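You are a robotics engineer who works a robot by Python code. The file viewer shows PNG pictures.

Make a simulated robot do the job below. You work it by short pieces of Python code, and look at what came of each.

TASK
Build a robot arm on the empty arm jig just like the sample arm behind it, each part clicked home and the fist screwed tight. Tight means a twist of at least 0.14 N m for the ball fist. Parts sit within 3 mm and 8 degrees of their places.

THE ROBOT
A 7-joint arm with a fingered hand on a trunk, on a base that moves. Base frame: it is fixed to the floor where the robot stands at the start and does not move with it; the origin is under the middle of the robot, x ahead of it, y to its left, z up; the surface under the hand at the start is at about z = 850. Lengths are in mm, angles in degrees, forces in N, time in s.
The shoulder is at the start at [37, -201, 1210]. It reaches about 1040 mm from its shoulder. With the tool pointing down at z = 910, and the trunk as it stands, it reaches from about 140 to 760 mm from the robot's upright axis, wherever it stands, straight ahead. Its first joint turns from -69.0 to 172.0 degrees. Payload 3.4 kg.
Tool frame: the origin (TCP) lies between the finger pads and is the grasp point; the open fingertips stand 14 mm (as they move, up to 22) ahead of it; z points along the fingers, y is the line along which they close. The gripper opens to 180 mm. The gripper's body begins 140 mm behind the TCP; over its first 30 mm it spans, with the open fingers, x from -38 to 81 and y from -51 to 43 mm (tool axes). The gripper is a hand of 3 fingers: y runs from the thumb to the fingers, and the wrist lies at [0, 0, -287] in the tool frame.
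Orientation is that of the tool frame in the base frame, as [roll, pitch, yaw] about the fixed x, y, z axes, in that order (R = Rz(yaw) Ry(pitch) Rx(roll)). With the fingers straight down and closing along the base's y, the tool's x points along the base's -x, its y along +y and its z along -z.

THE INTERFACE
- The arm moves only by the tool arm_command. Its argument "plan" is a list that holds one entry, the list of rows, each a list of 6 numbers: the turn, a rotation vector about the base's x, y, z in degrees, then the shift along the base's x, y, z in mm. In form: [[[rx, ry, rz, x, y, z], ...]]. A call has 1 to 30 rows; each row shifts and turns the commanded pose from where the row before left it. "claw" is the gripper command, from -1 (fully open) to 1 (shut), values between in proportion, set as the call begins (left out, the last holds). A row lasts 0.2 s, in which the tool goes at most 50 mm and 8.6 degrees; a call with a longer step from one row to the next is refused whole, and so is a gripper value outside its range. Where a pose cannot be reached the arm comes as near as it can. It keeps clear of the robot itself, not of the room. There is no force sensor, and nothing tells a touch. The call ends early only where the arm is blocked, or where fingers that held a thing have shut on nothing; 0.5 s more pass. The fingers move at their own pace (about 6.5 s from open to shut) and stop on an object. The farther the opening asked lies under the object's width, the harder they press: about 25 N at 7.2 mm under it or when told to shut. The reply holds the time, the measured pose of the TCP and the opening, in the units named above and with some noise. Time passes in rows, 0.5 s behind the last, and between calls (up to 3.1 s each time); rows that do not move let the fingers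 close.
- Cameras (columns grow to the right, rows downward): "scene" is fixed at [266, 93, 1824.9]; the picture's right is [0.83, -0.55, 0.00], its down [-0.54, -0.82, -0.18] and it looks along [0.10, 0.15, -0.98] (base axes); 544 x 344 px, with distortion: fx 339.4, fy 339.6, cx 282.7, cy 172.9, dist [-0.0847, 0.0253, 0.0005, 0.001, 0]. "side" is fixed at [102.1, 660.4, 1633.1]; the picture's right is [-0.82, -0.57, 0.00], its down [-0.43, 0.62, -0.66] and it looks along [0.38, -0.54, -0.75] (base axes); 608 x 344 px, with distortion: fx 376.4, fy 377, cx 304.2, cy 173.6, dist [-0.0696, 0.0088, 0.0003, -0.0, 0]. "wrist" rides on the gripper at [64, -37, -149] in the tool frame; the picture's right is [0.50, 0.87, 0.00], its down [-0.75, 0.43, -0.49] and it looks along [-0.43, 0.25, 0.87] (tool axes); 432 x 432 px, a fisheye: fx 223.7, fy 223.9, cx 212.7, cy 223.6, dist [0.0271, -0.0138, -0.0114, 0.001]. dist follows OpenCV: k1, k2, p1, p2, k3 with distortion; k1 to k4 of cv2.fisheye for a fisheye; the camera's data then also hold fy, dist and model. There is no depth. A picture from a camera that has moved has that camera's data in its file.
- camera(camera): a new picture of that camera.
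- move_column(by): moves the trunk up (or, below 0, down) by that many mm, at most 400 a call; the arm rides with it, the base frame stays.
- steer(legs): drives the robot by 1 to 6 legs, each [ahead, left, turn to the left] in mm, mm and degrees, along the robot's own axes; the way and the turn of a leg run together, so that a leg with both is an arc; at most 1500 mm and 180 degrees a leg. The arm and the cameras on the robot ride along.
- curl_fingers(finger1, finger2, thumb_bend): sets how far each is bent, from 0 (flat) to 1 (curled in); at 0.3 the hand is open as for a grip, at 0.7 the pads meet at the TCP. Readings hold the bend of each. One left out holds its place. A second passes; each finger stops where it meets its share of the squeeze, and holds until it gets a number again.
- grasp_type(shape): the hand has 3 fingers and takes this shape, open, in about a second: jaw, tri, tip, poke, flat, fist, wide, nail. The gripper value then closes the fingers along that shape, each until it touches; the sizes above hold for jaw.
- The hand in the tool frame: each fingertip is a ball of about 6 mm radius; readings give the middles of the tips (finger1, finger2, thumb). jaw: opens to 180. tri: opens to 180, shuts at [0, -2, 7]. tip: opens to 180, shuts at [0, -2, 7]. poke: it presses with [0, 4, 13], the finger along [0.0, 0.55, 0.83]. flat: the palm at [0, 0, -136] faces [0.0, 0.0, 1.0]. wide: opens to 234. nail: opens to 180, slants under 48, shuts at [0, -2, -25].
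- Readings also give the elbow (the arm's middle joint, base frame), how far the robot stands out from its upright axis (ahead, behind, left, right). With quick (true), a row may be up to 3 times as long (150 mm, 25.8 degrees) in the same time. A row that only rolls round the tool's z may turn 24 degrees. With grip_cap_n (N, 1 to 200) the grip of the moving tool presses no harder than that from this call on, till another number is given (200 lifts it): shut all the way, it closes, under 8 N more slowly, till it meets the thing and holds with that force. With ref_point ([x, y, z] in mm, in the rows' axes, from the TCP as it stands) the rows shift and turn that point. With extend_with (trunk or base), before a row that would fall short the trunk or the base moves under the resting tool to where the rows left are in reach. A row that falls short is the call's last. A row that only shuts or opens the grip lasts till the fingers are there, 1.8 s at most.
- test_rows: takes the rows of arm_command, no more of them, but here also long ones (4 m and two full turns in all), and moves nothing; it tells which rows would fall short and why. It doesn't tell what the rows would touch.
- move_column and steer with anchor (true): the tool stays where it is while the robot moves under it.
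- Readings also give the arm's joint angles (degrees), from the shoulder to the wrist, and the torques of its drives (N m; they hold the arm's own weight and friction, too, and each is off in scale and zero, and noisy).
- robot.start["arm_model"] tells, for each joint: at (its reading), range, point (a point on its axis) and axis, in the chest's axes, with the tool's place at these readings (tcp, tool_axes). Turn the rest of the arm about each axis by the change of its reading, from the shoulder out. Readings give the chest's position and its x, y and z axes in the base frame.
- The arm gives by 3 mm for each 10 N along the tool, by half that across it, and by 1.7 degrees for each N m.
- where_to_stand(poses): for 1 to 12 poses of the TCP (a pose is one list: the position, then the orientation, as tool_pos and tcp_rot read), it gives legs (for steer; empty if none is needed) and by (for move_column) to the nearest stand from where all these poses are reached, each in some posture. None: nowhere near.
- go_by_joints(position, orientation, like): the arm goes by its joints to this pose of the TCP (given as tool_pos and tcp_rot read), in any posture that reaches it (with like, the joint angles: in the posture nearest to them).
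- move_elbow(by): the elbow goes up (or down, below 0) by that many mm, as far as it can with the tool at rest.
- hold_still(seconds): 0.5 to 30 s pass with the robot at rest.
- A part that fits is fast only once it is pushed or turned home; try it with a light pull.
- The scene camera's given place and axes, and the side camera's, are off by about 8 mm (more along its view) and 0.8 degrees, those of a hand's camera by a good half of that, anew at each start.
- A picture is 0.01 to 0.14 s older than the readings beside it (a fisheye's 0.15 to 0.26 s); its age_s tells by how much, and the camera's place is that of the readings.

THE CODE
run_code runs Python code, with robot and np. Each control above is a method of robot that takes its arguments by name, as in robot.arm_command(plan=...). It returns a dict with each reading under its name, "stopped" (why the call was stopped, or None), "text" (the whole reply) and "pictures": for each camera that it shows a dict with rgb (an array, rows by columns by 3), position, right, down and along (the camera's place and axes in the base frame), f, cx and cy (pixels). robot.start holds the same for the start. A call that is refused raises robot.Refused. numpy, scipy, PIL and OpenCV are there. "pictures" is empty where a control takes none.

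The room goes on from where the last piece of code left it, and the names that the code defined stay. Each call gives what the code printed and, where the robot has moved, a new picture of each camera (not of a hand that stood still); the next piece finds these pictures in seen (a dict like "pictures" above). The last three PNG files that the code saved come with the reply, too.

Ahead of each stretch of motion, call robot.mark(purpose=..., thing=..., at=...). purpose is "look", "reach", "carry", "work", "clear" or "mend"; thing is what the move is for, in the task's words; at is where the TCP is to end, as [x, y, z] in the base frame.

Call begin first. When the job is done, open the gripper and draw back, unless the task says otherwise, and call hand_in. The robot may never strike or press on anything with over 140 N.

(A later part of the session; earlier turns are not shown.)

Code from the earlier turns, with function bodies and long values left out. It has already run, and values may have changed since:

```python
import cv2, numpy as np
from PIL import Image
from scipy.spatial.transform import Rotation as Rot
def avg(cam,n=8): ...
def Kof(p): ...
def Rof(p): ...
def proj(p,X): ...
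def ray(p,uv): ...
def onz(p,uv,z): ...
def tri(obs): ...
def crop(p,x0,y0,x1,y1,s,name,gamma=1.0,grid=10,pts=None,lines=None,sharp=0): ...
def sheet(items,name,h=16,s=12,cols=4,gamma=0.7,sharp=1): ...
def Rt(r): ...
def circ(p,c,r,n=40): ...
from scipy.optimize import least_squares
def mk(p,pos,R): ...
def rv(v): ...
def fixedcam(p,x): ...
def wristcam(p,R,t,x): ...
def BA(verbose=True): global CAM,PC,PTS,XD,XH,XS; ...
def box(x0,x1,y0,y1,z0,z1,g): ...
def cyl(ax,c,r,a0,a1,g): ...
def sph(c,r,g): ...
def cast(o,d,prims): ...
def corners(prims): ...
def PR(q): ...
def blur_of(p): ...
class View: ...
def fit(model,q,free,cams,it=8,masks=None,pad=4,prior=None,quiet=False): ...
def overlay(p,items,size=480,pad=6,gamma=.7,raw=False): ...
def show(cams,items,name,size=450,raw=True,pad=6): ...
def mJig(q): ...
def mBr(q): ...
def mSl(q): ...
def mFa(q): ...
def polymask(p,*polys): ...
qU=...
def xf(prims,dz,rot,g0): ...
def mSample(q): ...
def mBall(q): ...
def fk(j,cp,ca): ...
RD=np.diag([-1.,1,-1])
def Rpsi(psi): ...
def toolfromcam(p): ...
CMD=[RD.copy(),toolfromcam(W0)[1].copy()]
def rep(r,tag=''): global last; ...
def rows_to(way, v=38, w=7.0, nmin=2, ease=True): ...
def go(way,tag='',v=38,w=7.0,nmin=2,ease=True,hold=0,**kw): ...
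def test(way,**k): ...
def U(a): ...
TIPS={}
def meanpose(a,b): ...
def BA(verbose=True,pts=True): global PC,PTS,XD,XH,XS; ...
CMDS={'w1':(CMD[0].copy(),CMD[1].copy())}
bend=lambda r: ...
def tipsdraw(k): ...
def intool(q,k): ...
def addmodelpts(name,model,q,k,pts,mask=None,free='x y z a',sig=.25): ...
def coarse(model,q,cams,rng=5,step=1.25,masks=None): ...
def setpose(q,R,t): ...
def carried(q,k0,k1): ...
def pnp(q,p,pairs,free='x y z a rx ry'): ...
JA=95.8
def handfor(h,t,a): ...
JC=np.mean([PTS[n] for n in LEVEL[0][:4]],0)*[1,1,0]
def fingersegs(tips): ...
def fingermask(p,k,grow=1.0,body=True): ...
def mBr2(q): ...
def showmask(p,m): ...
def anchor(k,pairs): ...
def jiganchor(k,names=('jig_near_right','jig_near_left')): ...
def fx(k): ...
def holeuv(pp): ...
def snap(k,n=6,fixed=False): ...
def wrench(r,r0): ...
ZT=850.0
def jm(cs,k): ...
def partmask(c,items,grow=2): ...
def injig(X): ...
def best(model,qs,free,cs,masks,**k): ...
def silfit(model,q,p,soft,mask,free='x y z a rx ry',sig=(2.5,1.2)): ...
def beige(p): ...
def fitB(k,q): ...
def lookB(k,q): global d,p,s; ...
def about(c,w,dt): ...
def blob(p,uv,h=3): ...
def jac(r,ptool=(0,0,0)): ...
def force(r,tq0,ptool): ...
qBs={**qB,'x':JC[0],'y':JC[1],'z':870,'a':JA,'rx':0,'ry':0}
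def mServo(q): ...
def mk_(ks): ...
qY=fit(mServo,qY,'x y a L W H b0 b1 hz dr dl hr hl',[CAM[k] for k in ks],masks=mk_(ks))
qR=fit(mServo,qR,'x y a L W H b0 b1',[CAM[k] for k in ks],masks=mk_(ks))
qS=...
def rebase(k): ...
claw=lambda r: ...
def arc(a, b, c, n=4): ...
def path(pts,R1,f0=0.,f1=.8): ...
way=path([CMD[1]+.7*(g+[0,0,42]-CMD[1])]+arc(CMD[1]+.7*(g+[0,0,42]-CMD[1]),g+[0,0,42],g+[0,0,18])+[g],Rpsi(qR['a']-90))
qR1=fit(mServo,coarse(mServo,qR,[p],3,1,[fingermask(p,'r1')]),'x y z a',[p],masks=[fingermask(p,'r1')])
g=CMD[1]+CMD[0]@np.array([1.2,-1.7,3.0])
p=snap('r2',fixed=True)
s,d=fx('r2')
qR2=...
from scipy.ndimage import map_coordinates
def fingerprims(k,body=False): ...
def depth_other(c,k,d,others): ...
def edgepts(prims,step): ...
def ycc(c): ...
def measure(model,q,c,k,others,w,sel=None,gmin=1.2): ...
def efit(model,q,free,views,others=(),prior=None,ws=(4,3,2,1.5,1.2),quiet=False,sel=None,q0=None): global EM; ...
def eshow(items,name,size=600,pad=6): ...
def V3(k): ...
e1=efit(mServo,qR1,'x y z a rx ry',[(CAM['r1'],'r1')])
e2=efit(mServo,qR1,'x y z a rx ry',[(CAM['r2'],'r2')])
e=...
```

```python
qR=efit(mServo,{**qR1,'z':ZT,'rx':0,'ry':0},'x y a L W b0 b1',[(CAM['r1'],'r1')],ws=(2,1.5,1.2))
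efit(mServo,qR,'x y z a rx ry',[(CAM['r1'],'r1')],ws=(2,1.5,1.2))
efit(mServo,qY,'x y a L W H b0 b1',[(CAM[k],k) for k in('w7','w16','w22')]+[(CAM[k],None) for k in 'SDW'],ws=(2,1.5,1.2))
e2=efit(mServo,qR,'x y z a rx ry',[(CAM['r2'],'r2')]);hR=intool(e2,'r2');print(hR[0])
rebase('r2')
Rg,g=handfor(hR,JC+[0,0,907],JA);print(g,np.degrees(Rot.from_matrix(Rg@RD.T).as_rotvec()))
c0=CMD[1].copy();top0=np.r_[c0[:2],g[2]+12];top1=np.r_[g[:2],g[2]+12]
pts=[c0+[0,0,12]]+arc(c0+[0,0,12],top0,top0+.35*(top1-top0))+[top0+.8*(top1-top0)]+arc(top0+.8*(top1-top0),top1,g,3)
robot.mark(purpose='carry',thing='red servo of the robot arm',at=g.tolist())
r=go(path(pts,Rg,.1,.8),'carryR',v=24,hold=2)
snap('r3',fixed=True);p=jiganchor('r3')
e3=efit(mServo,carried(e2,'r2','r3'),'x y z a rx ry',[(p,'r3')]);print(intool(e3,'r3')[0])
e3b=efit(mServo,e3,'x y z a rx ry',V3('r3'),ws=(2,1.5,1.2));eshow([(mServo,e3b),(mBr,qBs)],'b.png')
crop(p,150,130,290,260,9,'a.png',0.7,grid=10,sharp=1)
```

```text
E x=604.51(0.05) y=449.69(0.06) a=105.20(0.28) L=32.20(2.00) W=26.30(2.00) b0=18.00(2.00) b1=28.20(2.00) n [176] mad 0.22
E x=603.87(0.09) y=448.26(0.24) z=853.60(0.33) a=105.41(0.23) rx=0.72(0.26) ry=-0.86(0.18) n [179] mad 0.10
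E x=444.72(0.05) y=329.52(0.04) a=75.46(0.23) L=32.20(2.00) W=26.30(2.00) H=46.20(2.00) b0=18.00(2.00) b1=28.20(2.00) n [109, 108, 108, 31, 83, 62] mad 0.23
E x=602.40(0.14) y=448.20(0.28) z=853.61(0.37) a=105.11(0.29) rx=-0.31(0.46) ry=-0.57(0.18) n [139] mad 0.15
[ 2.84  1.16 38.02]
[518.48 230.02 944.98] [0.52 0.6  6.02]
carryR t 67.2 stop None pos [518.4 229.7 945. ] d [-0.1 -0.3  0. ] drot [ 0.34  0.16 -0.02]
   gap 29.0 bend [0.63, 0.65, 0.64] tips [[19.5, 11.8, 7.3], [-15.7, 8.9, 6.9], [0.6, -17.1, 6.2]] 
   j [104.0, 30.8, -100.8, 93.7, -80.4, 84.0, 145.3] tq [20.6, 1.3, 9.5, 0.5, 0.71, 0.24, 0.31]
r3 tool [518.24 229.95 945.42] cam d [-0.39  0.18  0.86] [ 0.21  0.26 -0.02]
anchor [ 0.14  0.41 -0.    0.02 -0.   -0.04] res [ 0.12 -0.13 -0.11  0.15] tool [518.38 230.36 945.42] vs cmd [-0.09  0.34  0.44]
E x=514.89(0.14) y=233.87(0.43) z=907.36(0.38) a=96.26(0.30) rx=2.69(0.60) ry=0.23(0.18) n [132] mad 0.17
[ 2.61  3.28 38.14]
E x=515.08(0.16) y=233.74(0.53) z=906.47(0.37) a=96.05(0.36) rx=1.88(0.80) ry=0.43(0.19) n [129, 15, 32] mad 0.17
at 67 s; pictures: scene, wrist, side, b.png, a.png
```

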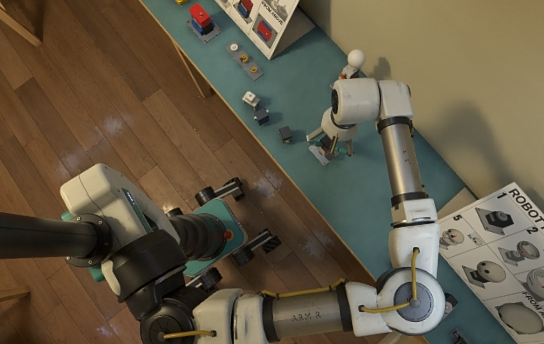

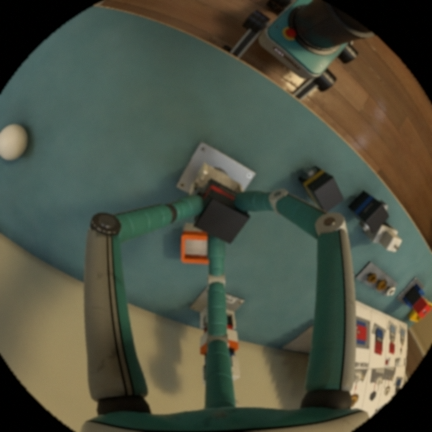

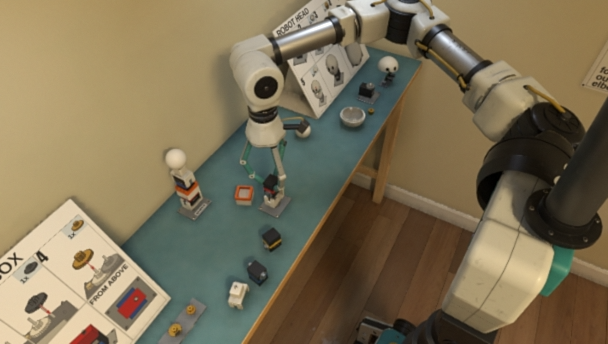

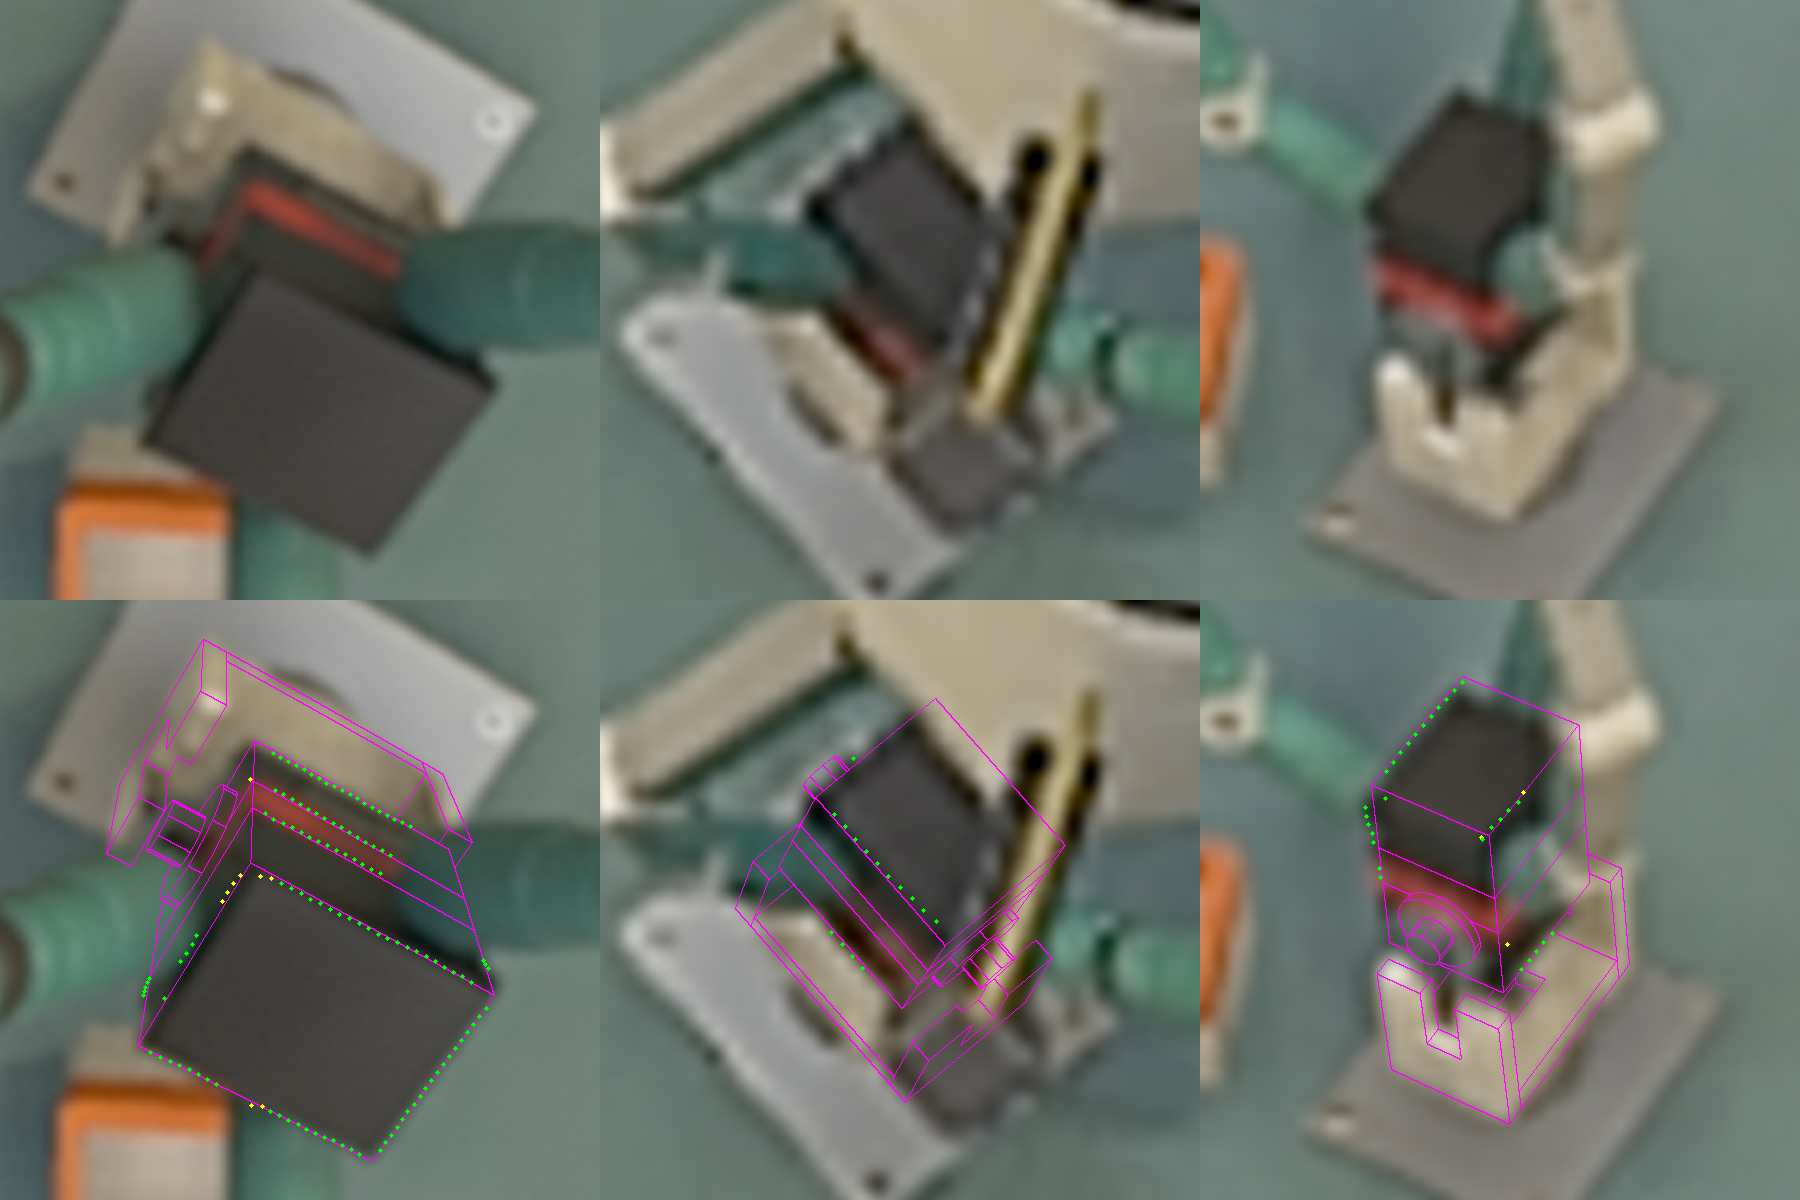

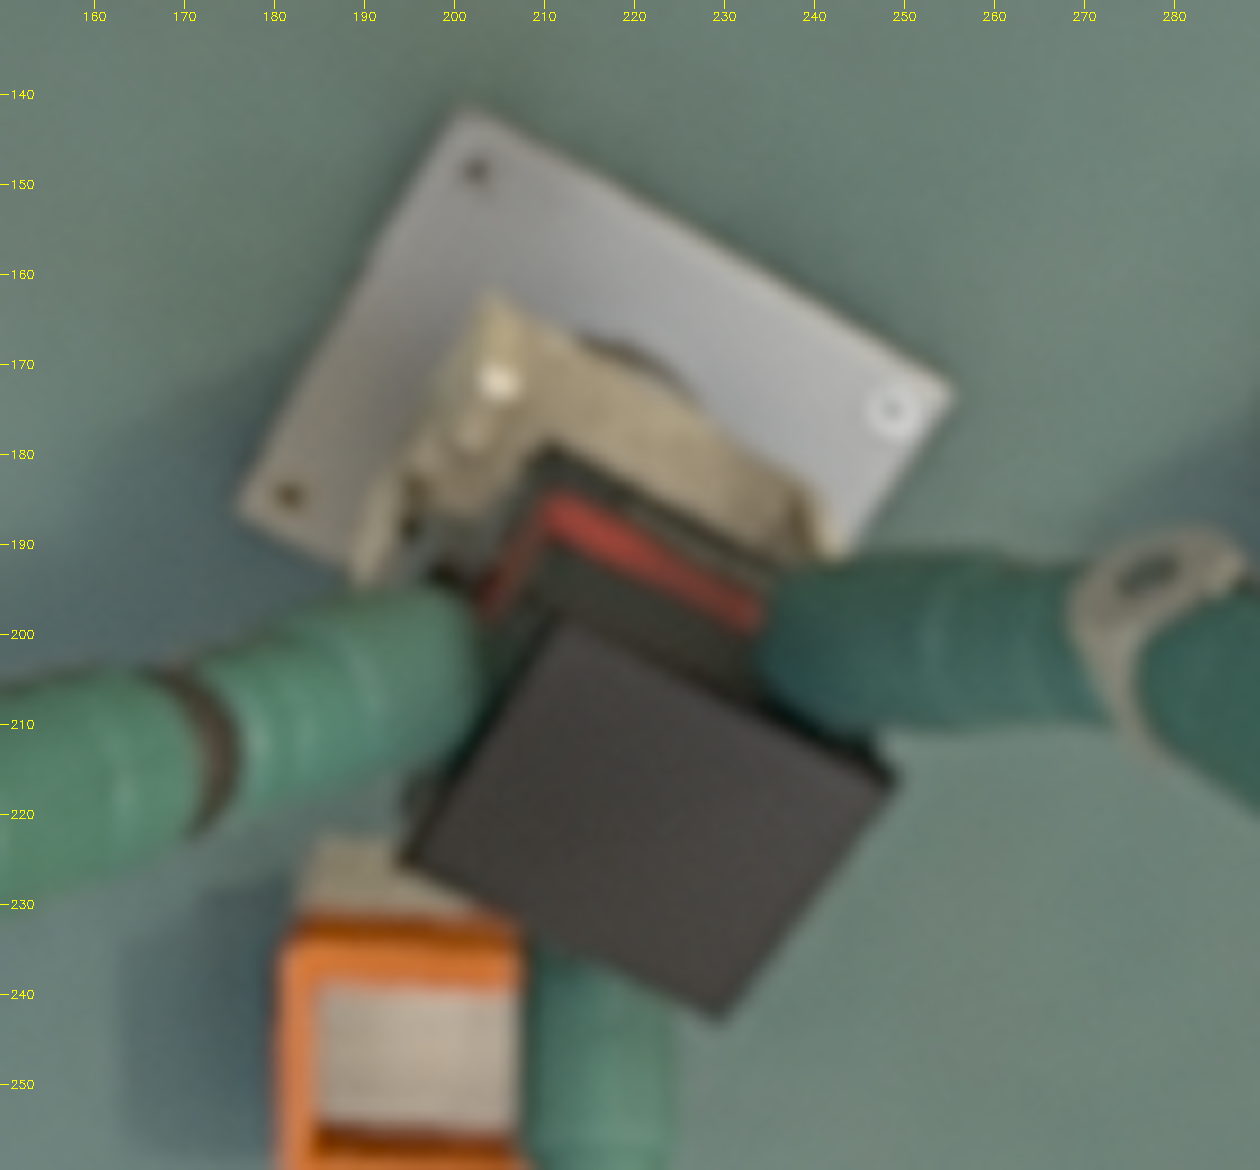

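```python
def fracs(prims,X):
    bi=[i for i,p_ in enumerate(prims) if p_[0]=='b'];I=np.zeros(len(X),int);Fr=np.zeros((len(X),3));done=np.zeros(len(X),bool)
    for i in bi:
        lo,hi=prims[i][1],prims[i][2];f=(X-lo)/np.maximum(hi-lo,1e-9);on=((np.abs(f)<1e-6)|(np.abs(f-1)<1e-6)).sum(1)>=2;ok=on&(f>-1e-6).all(1)&(f<1+1e-6).all(1)&~done
        I[ok]=i;Fr[ok]=f[ok];done|=ok
    return I,Fr
def efit(model,q,free,views,others=(),prior=None,ws=(4,3,2,1.5,1.2),quiet=False,sel=None,q0=None,vw=None):
    global EM
    q={'rx':0,'ry':0,**q};q0={'rx':0,'ry':0,**(q0 or q)};free=free.split();pw=np.array([1/(prior or {}).get(f,20 if f in('x','y','z','a','rx','ry') else 2) for f in free])
    for w in ws:
        EM=[(c,measure(model,q,c,k,others,w if c['model']=='fisheye' else max(.9,w/2),sel)) for c,k in views];EM=[e for e in EM if e[1] is not None and len(e[1][0])]
        IF=[fracs(model(q),m[0]) for c,m in EM]
        def F(x):
            qq={**q,**dict(zip(free,x))};R,t=PR(qq);pr=model(qq);lo=np.array([a[1] if a[0]=='b' else np.zeros(3) for a in pr]);hi=np.array([a[2] if a[0]=='b' else np.zeros(3) for a in pr])
            return np.r_[np.concatenate([((proj(c,(lo[I]+Fr*(hi[I]-lo[I]))@R.T+t)-uv)*nm).sum(1)*wt/(.3 if c['model']=='fisheye' else .2) for (c,(X,uv,nm,wt)),(I,Fr) in zip(EM,IF)]),(x-[q0[f] for f in free])*pw]
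        s_=least_squares(F,[q[f] for f in free],loss='cauchy',f_scale=w*.9);q={**q,**dict(zip(free,s_.x))}
    sd=np.sqrt(np.diag(np.linalg.inv(s_.jac.T@s_.jac)))
    if not quiet: print('E',' '.join(f'{f}={q[f]:.2f}({e:.2f})' for f,e in zip(free,sd)),'n',[len(m[0]) for c,m in EM],'mad %.2f'%(.3*np.median(np.abs(s_.fun))))
    return q
efit(mServo,qY,'x y a L W H b0 b1',[(CAM[k],k) for k in('w7','w16','w22')]+[(CAM[k],None) for k in 'SDW'],ws=(2,1.5,1.2))
efit(mServo,qR,'x y a L W H b0 b1',[(CAM[k],k) for k in('w7','r1','w22')]+[(CAM[k],None) for k in 'SDW'],ws=(2,1.5,1.2))
qRc=efit(mServo,{**qR,'z':ZT,'rx':0,'ry':0},'x y a L W b0 b1',[(CAM['r1'],'r1')],ws=(2,1.5,1.2));eshow([(mServo,qRc)],'a.png')
efit(mServo,qRc,'x y z a rx ry',[(CAM['r1'],'r1')],ws=(2,1.5,1.2))
e2=efit(mServo,qRc,'x y z a rx ry',[(CAM['r2'],'r2')]);print(intool(e2,'r2')[0])
p=jiganchor('r3',('jig_near_right','jig_near_left','jig_far_right'))
e3=efit(mServo,carried(e2,'r2','r3'),'x y z a rx ry',[(p,'r3')],ws=(2,1.5,1.2));print(intool(e3,'r3')[0])
e3b=efit(mServo,e3,'x y z a rx ry',V3('r3'),ws=(2,1.5,1.2));eshow([(mServo,e3b)],'b.png')
```

```text
E x=444.96(0.04) y=329.16(0.08) a=75.37(0.18) L=32.00(0.07) W=26.75(0.09) H=46.91(0.13) b0=18.40(0.30) b1=27.37(0.19) n [125, 123, 129, 32, 81, 65] mad 0.19
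E x=604.49(0.05) y=450.14(0.08) a=105.21(0.22) L=31.55(0.09) W=26.54(0.10) H=46.03(0.17) b0=18.37(0.22) b1=27.62(0.17) n [175, 181, 206, 51, 89, 109] mad 0.23
E x=604.77(0.04) y=449.26(0.05) a=105.43(0.17) L=33.29(0.09) W=26.30(0.08) b0=16.11(0.28) b1=26.42(0.25) n [184] mad 0.09
E x=604.67(0.08) y=449.47(0.24) z=849.73(0.28) a=105.48(0.18) rx=0.13(0.26) ry=0.32(0.13) n [184] mad 0.08
E x=602.71(0.11) y=449.31(0.29) z=851.87(0.31) a=106.33(0.27) rx=0.54(0.34) ry=0.12(0.17) n [146] mad 0.10
[ 2.25  2.14 39.75]
anchor [ 0.12  0.44 -0.06  0.02 -0.   -0.04] res [ 0.07 -0.15 -0.12  0.16  0.06  0.01] tool [518.37 230.39 945.36] vs cmd [-0.11  0.37  0.38]
E x=515.58(0.11) y=233.43(0.49) z=905.35(0.36) a=96.58(0.31) rx=1.33(0.58) ry=0.46(0.16) n [142] mad 0.11
[ 1.93  2.71 40.08]
E x=515.80(0.10) y=233.58(0.40) z=904.39(0.28) a=96.42(0.30) rx=0.86(0.55) ry=0.62(0.13) n [136, 17, 53] mad 0.15
at 67 s; pictures: a.png, b.png
```

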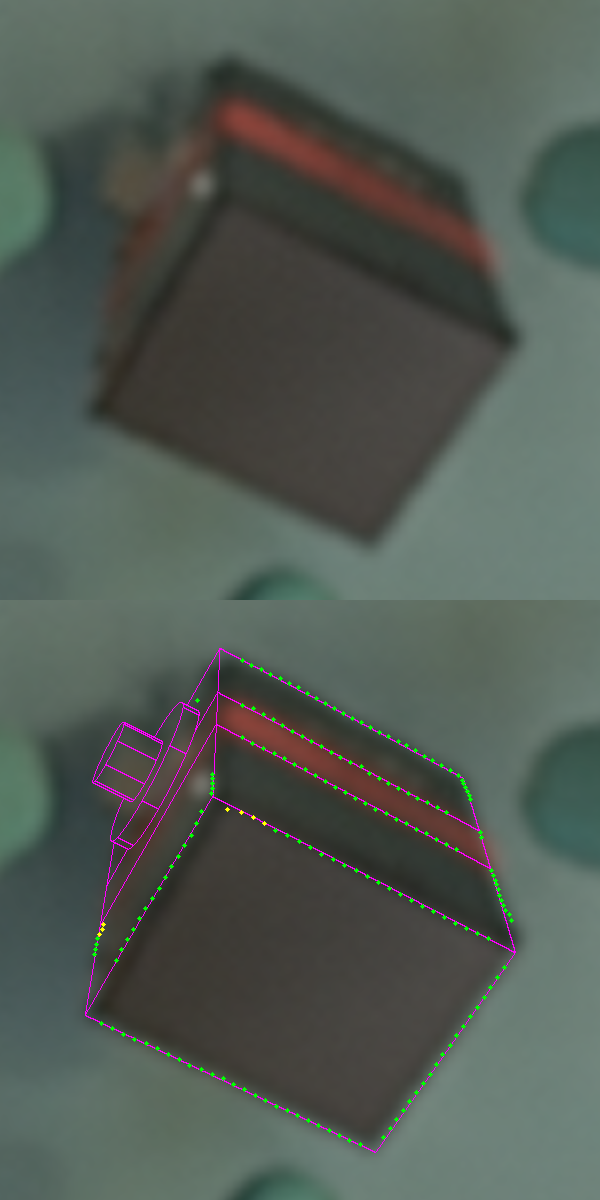

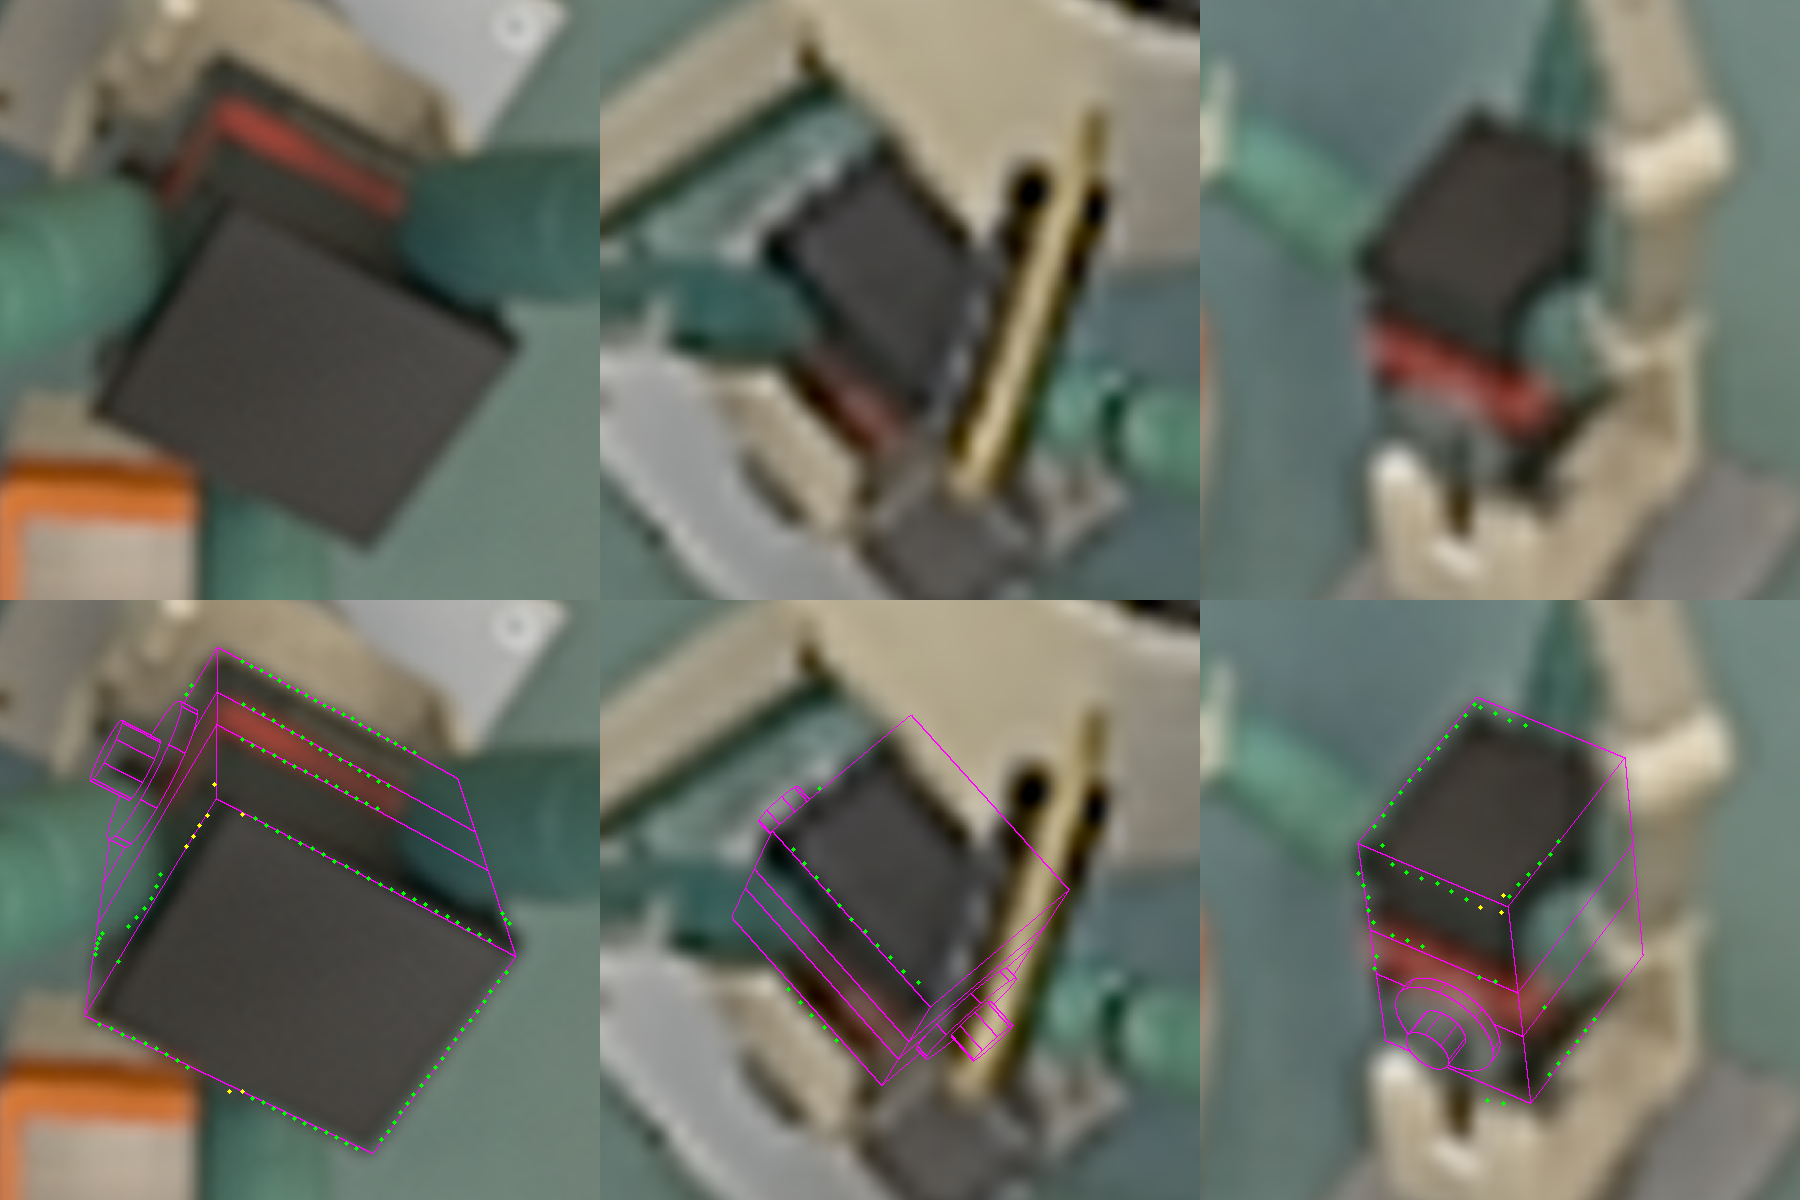

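```python
for q in(qR,qU,qY): q.update(L=32.1,W=26.5,H=46.3,b0=18,b1=27.6)
def servopairs(uvs,q):
    L,W,H=q['L']/2,q['W']/2,q['H'];return list(zip([(-L,-W,H),(L,-W,H),(L,W,H),(-L,W,H),(-L,W,0),(-L-.2,W+.2,18)],uvs))
uv1=[(190.6,222.3),(226.8,239.5),(245.7,212.4),(208.2,194.0),(208.2,176.0),(208.5,182)]
uv3=[(193.2,225.6),(229.8,243.6),(250.0,216.0),(211.6,197.6),(210.5,178.4),(211.1,184.4)]
a=pnp({**qR,'rx':0,'ry':0},CAM['r1'],servopairs(uv1,qR));pnp({**a,'z':850},CAM['r1'],servopairs(uv1,qR),'x y a rx ry')
b=pnp({**e3,'L':32.1},p,servopairs(uv3,qR));b=pnp({**b,'z':904},p,servopairs(uv3,qR),'x y a rx ry')
nomy=lambda X,D:~((X[:,0]<-15)&(X[:,2]>45))
efit(mServo,{**qR,'z':850},'x y z a rx ry',V3('r1'),ws=(2,1.5,1.2),sel=nomy)
e3=efit(mServo,{**qR,**{k:b[k] for k in 'x y z a rx ry'.split()}},'x y z a rx ry',V3('r3'),ws=(1.5,1.2),sel=nomy,others=[(mBr,qBs)]);eshow([(mServo,e3)],'b.png')
R,t=PR(e3);print('pin centre',injig(R@[0,0,12.5]+t))
```

```text
pnp [604.41 449.28 852.29 105.19   0.91  -1.45] 0.8
pnp [604.97 449.82 105.17   0.56  -1.21] 1.0
pnp [515.95 233.45 906.19  96.13   1.11  -1.16] 1.0
pnp [516.53 233.96  96.12   0.81  -0.89] 1.2
E x=604.46(0.10) y=449.23(0.21) z=850.22(0.25) a=104.95(0.25) rx=-0.54(0.32) ry=-0.02(0.18) n [170, 11, 23] mad 0.15
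E x=515.91(0.11) y=232.42(0.19) z=904.32(0.20) a=95.05(0.30) rx=-1.68(0.30) ry=0.31(0.15) n [133, 13, 44] mad 0.20
pin centre [  1.48  -1.03 916.81]
at 67 s; pictures: b.png
```

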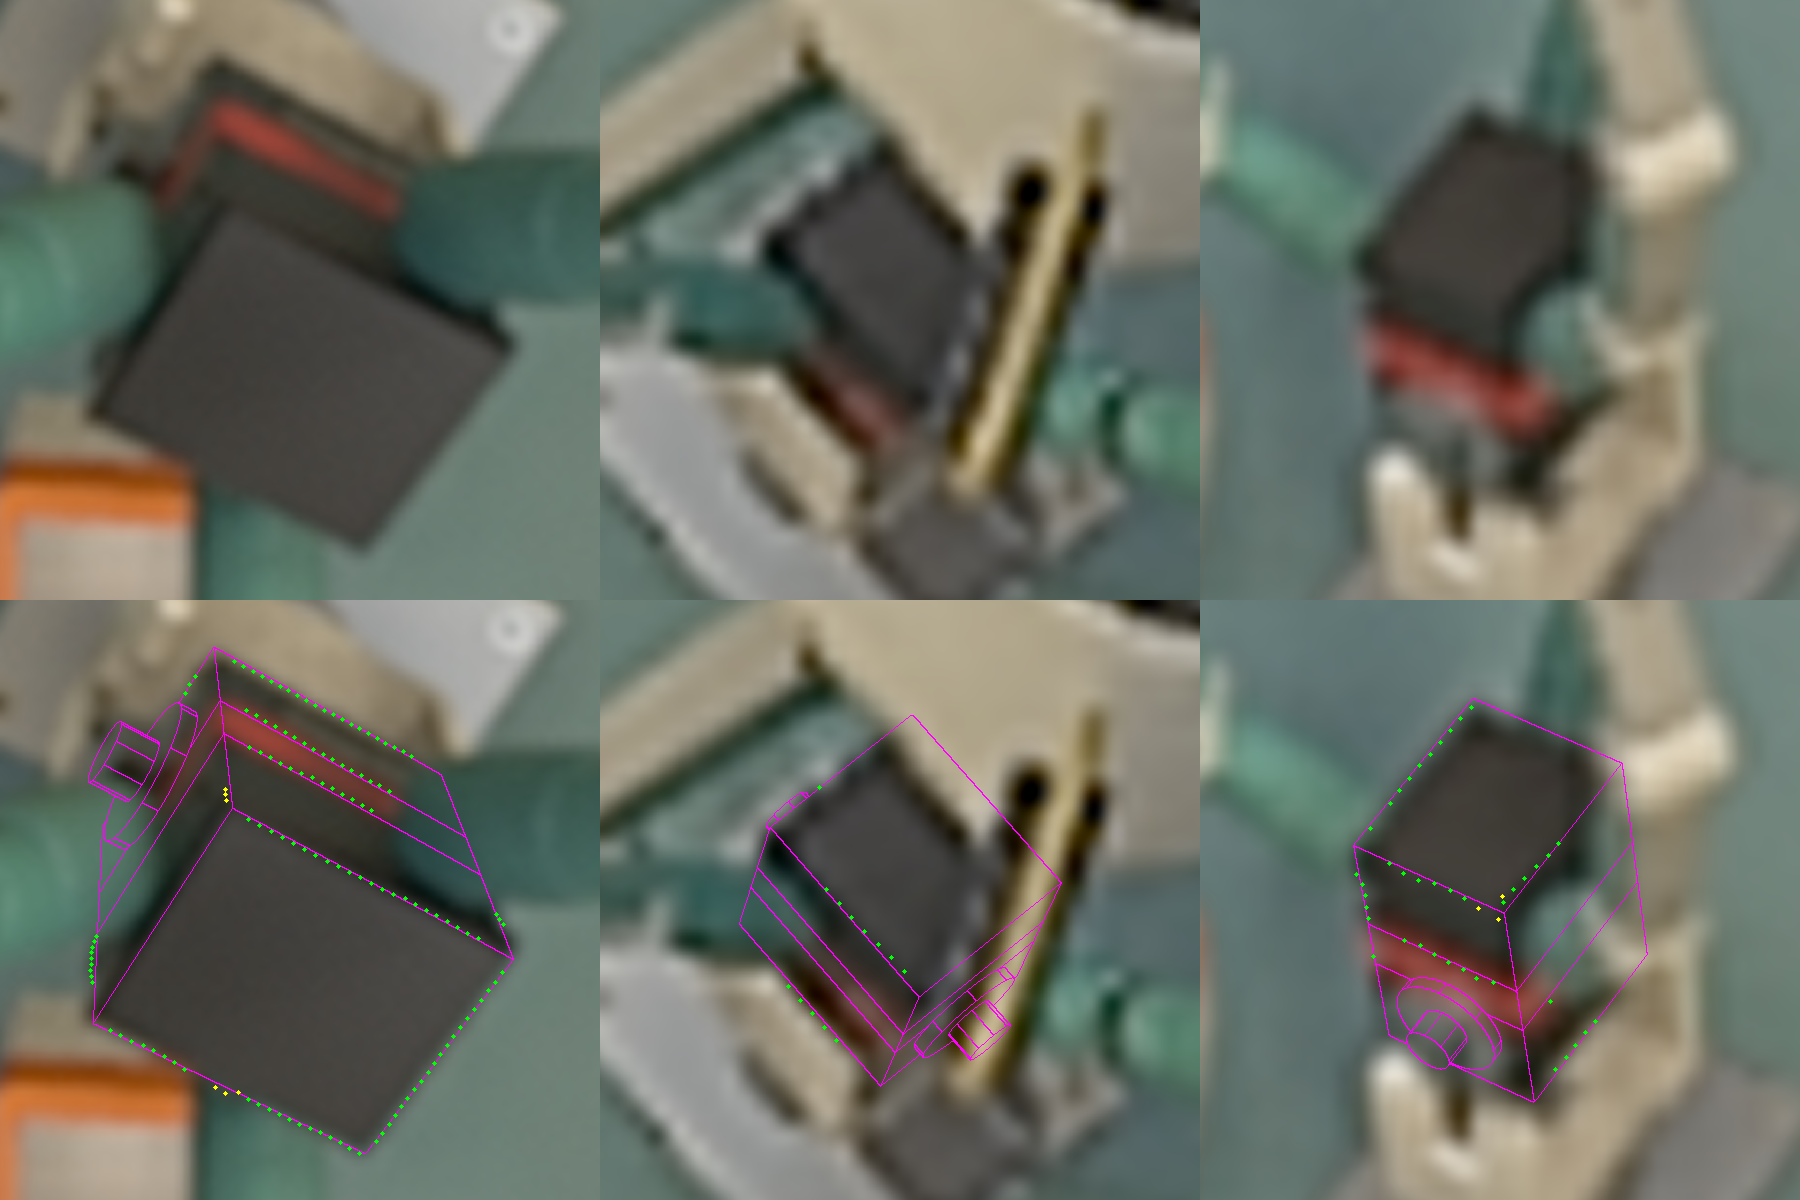

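```python
tq0=np.array(last['joint torques'])
hR=intool(e3,'r3')
w1_=(CMD[0],CMD[1]+[-0.85,-2.0,-2]);w2_=(CMD[0],w1_[1]+[0,0,-13.5])
robot.mark(purpose='carry',thing='red servo of the robot arm',at=w2_[1].tolist())
r=go([w1_,w2_],'insR',v=3,ease=False,hold=2);force(r,tq0,[2,2,28])
def lookR(k,k0,q):
    global p
    snap(k,fixed=True);p=jiganchor(k,('jig_near_right','jig_near_left','jig_far_right'))
    e=efit(mServo,carried(q,k0,k),'x y z a rx ry',V3(k),ws=(3,2,1.5,1.2),sel=nomy,others=[(mBr,qBs)]);eshow([(mServo,e),(mBr,qBs)],'b.png');print('in hand',intool(e,k)[0])
    crop(p,150,130,290,260,9,'a.png',0.7,grid=10,sharp=1);return e
e4=lookR('r4','r3',e3)
```

```text
insR t 69.1 stop None pos [517.  229.1 929.3] d [-0.6  1.1 -0.2] drot [ 0.33  0.26 -0.02]
   gap 28.2 bend [0.63, 0.64, 0.64] tips [[19.5, 11.8, 7.3], [-16.7, 9.9, 7.0], [0.6, -17.1, 6.2]] 
   j [102.8, 31.1, -101.4, 94.0, -81.6, 82.9, 145.5] tq [20.83, 2.22, 9.66, 1.29, 0.62, 0.02, 0.31]
   F by hand [ 0.4  0.3 -0. ]
r4 tool [516.9  228.78 928.86] cam d [-0.82  0.44 -1.06] [0.18 0.35 0.03]
anchor [ 0.72 -0.72  0.45 -0.02 -0.02  0.03] res [ 0.   -0.01  0.04 -0.09 -0.11  0.12] tool [517.62 228.06 929.31] vs cmd [-0.    0.04 -0.17]
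E x=514.75(0.10) y=230.28(0.49) z=888.41(0.22) a=94.40(0.31) rx=-2.18(0.73) ry=1.18(0.13) n [142, 15, 46] mad 0.18
in hand [ 2.03  1.94 40.96]
at 69 s; pictures: scene, wrist, side, b.png, a.png
```

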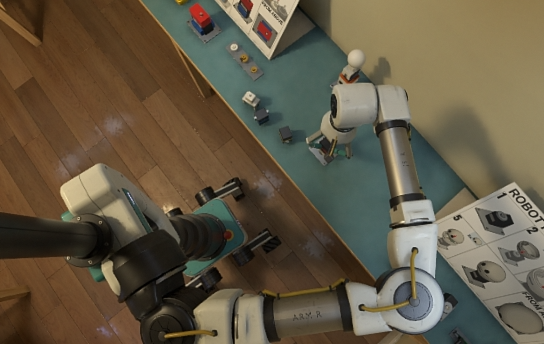

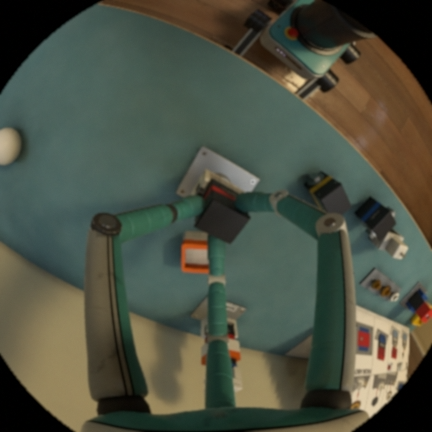

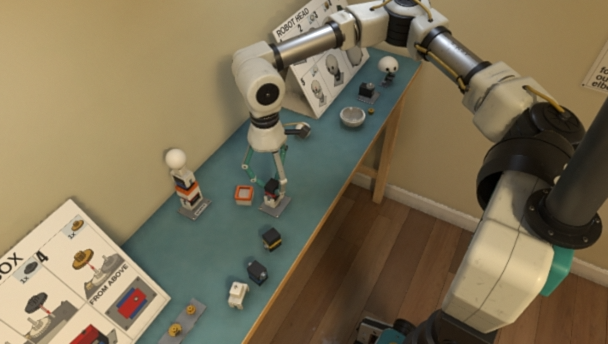

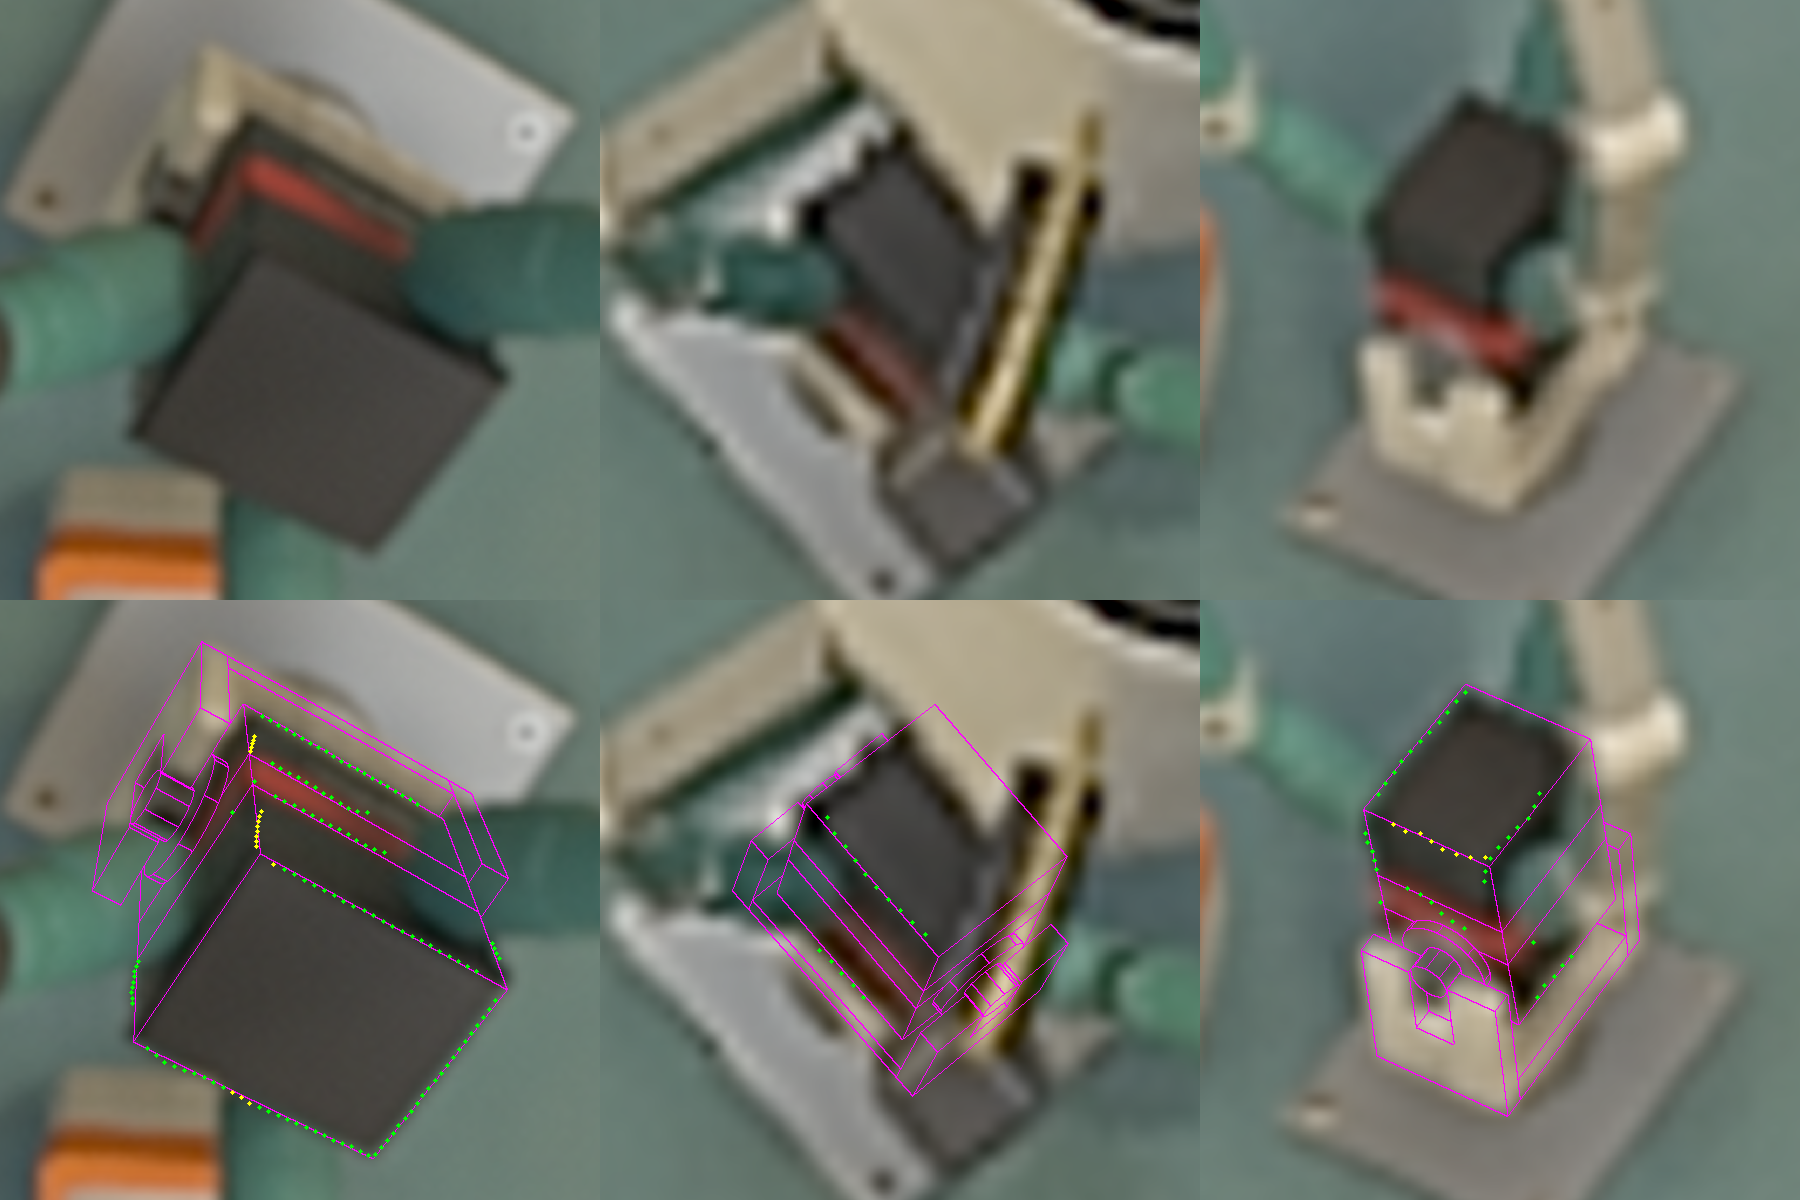

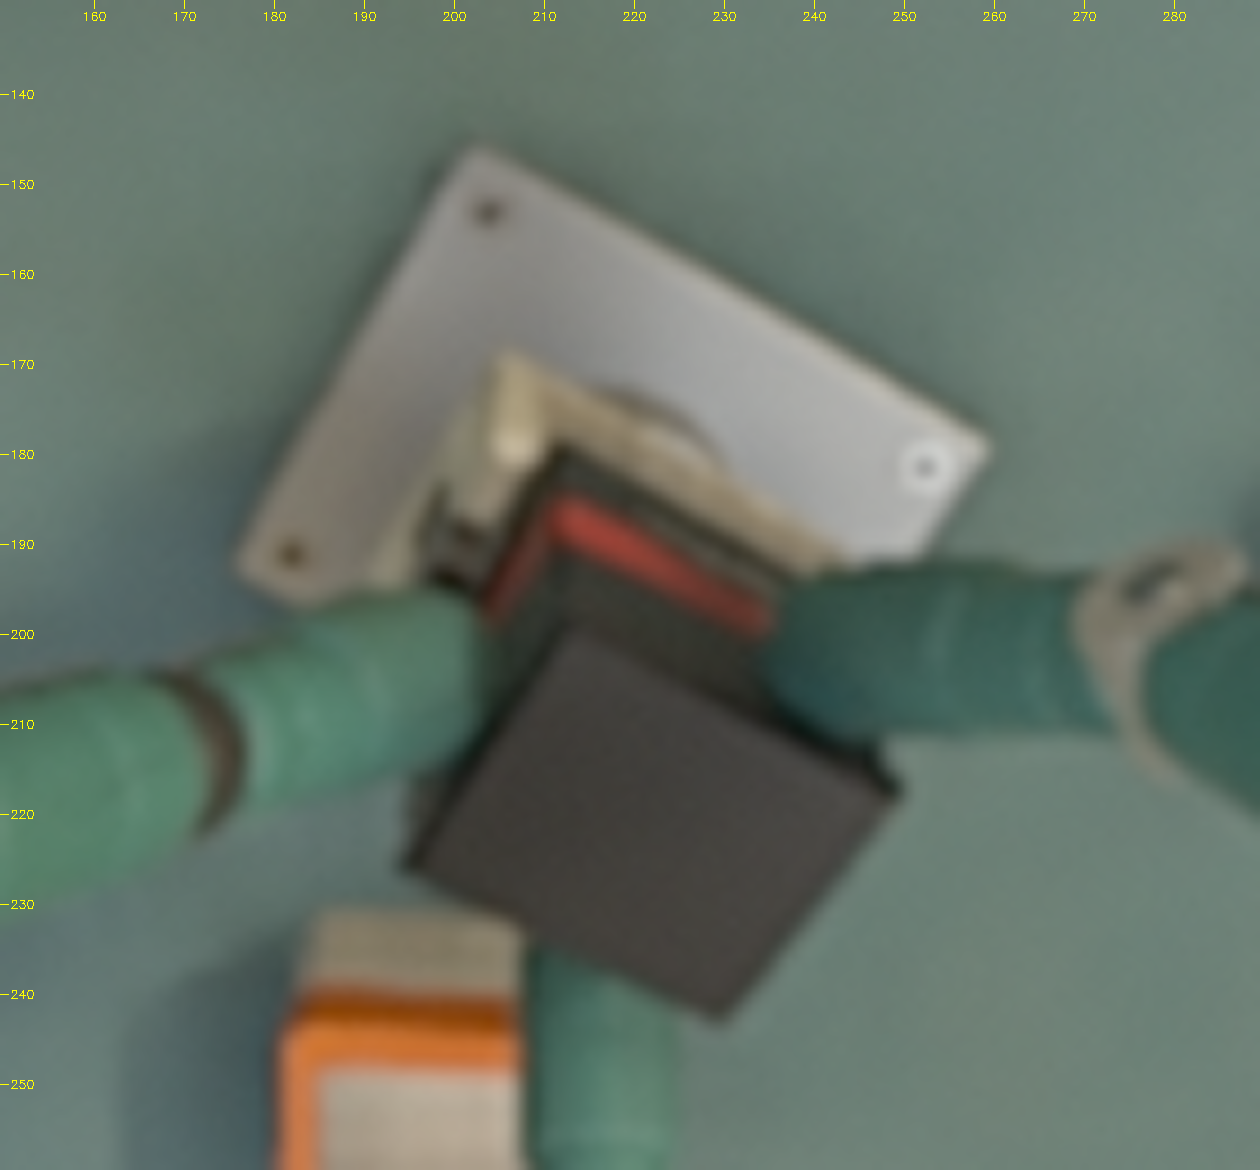

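```python
w2_=about(PR(e4)[1]+[0,0,12],[0,-0.6,0],[0,-0.2,-16])
robot.mark(purpose='work',thing='red servo of the robot arm',at=w2_[1].tolist())
r=go([w2_],'pressR',v=3,ease=False,hold=1,grip_cap_n=20);force(r,tq0,[2,2,28])
e5=lookR('r5','r4',e4)
```

```text
pressR t 70.8 stop None pos [515.8 228.  921.1] d [-1.5  0.2  7.6] drot [ 0.12 -0.06 -0.12]
   gap 29.6 bend [0.63, 0.65, 0.64] tips [[18.8, 11.6, 5.9], [-16.8, 10.3, 6.7], [-0.2, -15.1, 4.6]] 
   j [102.2, 31.1, -101.7, 94.5, -83.0, 81.9, 146.1] tq [12.37, 1.06, 3.61, 1.87, -0.35, -0.43, 0.27]
   F by hand [  0.6   2.1 -17.6]
r5 tool [517.05 228.19 921.72] cam d [0.97 0.55 8.84] [ 0.18 -0.06 -0.07]
anchor [-0.2  -0.65 -0.17 -0.02 -0.01  0.02] res [ 0.06 -0.13 -0.1  -0.07  0.02  0.17] tool [516.84 227.54 921.55] vs cmd [-0.48 -0.28  8.05]
E x=514.17(0.13) y=230.44(0.46) z=883.04(0.30) a=95.00(0.34) rx=-2.78(0.73) ry=0.45(0.14) n [144, 12, 36] mad 0.15
in hand [ 2.43  2.75 38.54]
at 71 s; pictures: scene, wrist, side, b.png, a.png
```

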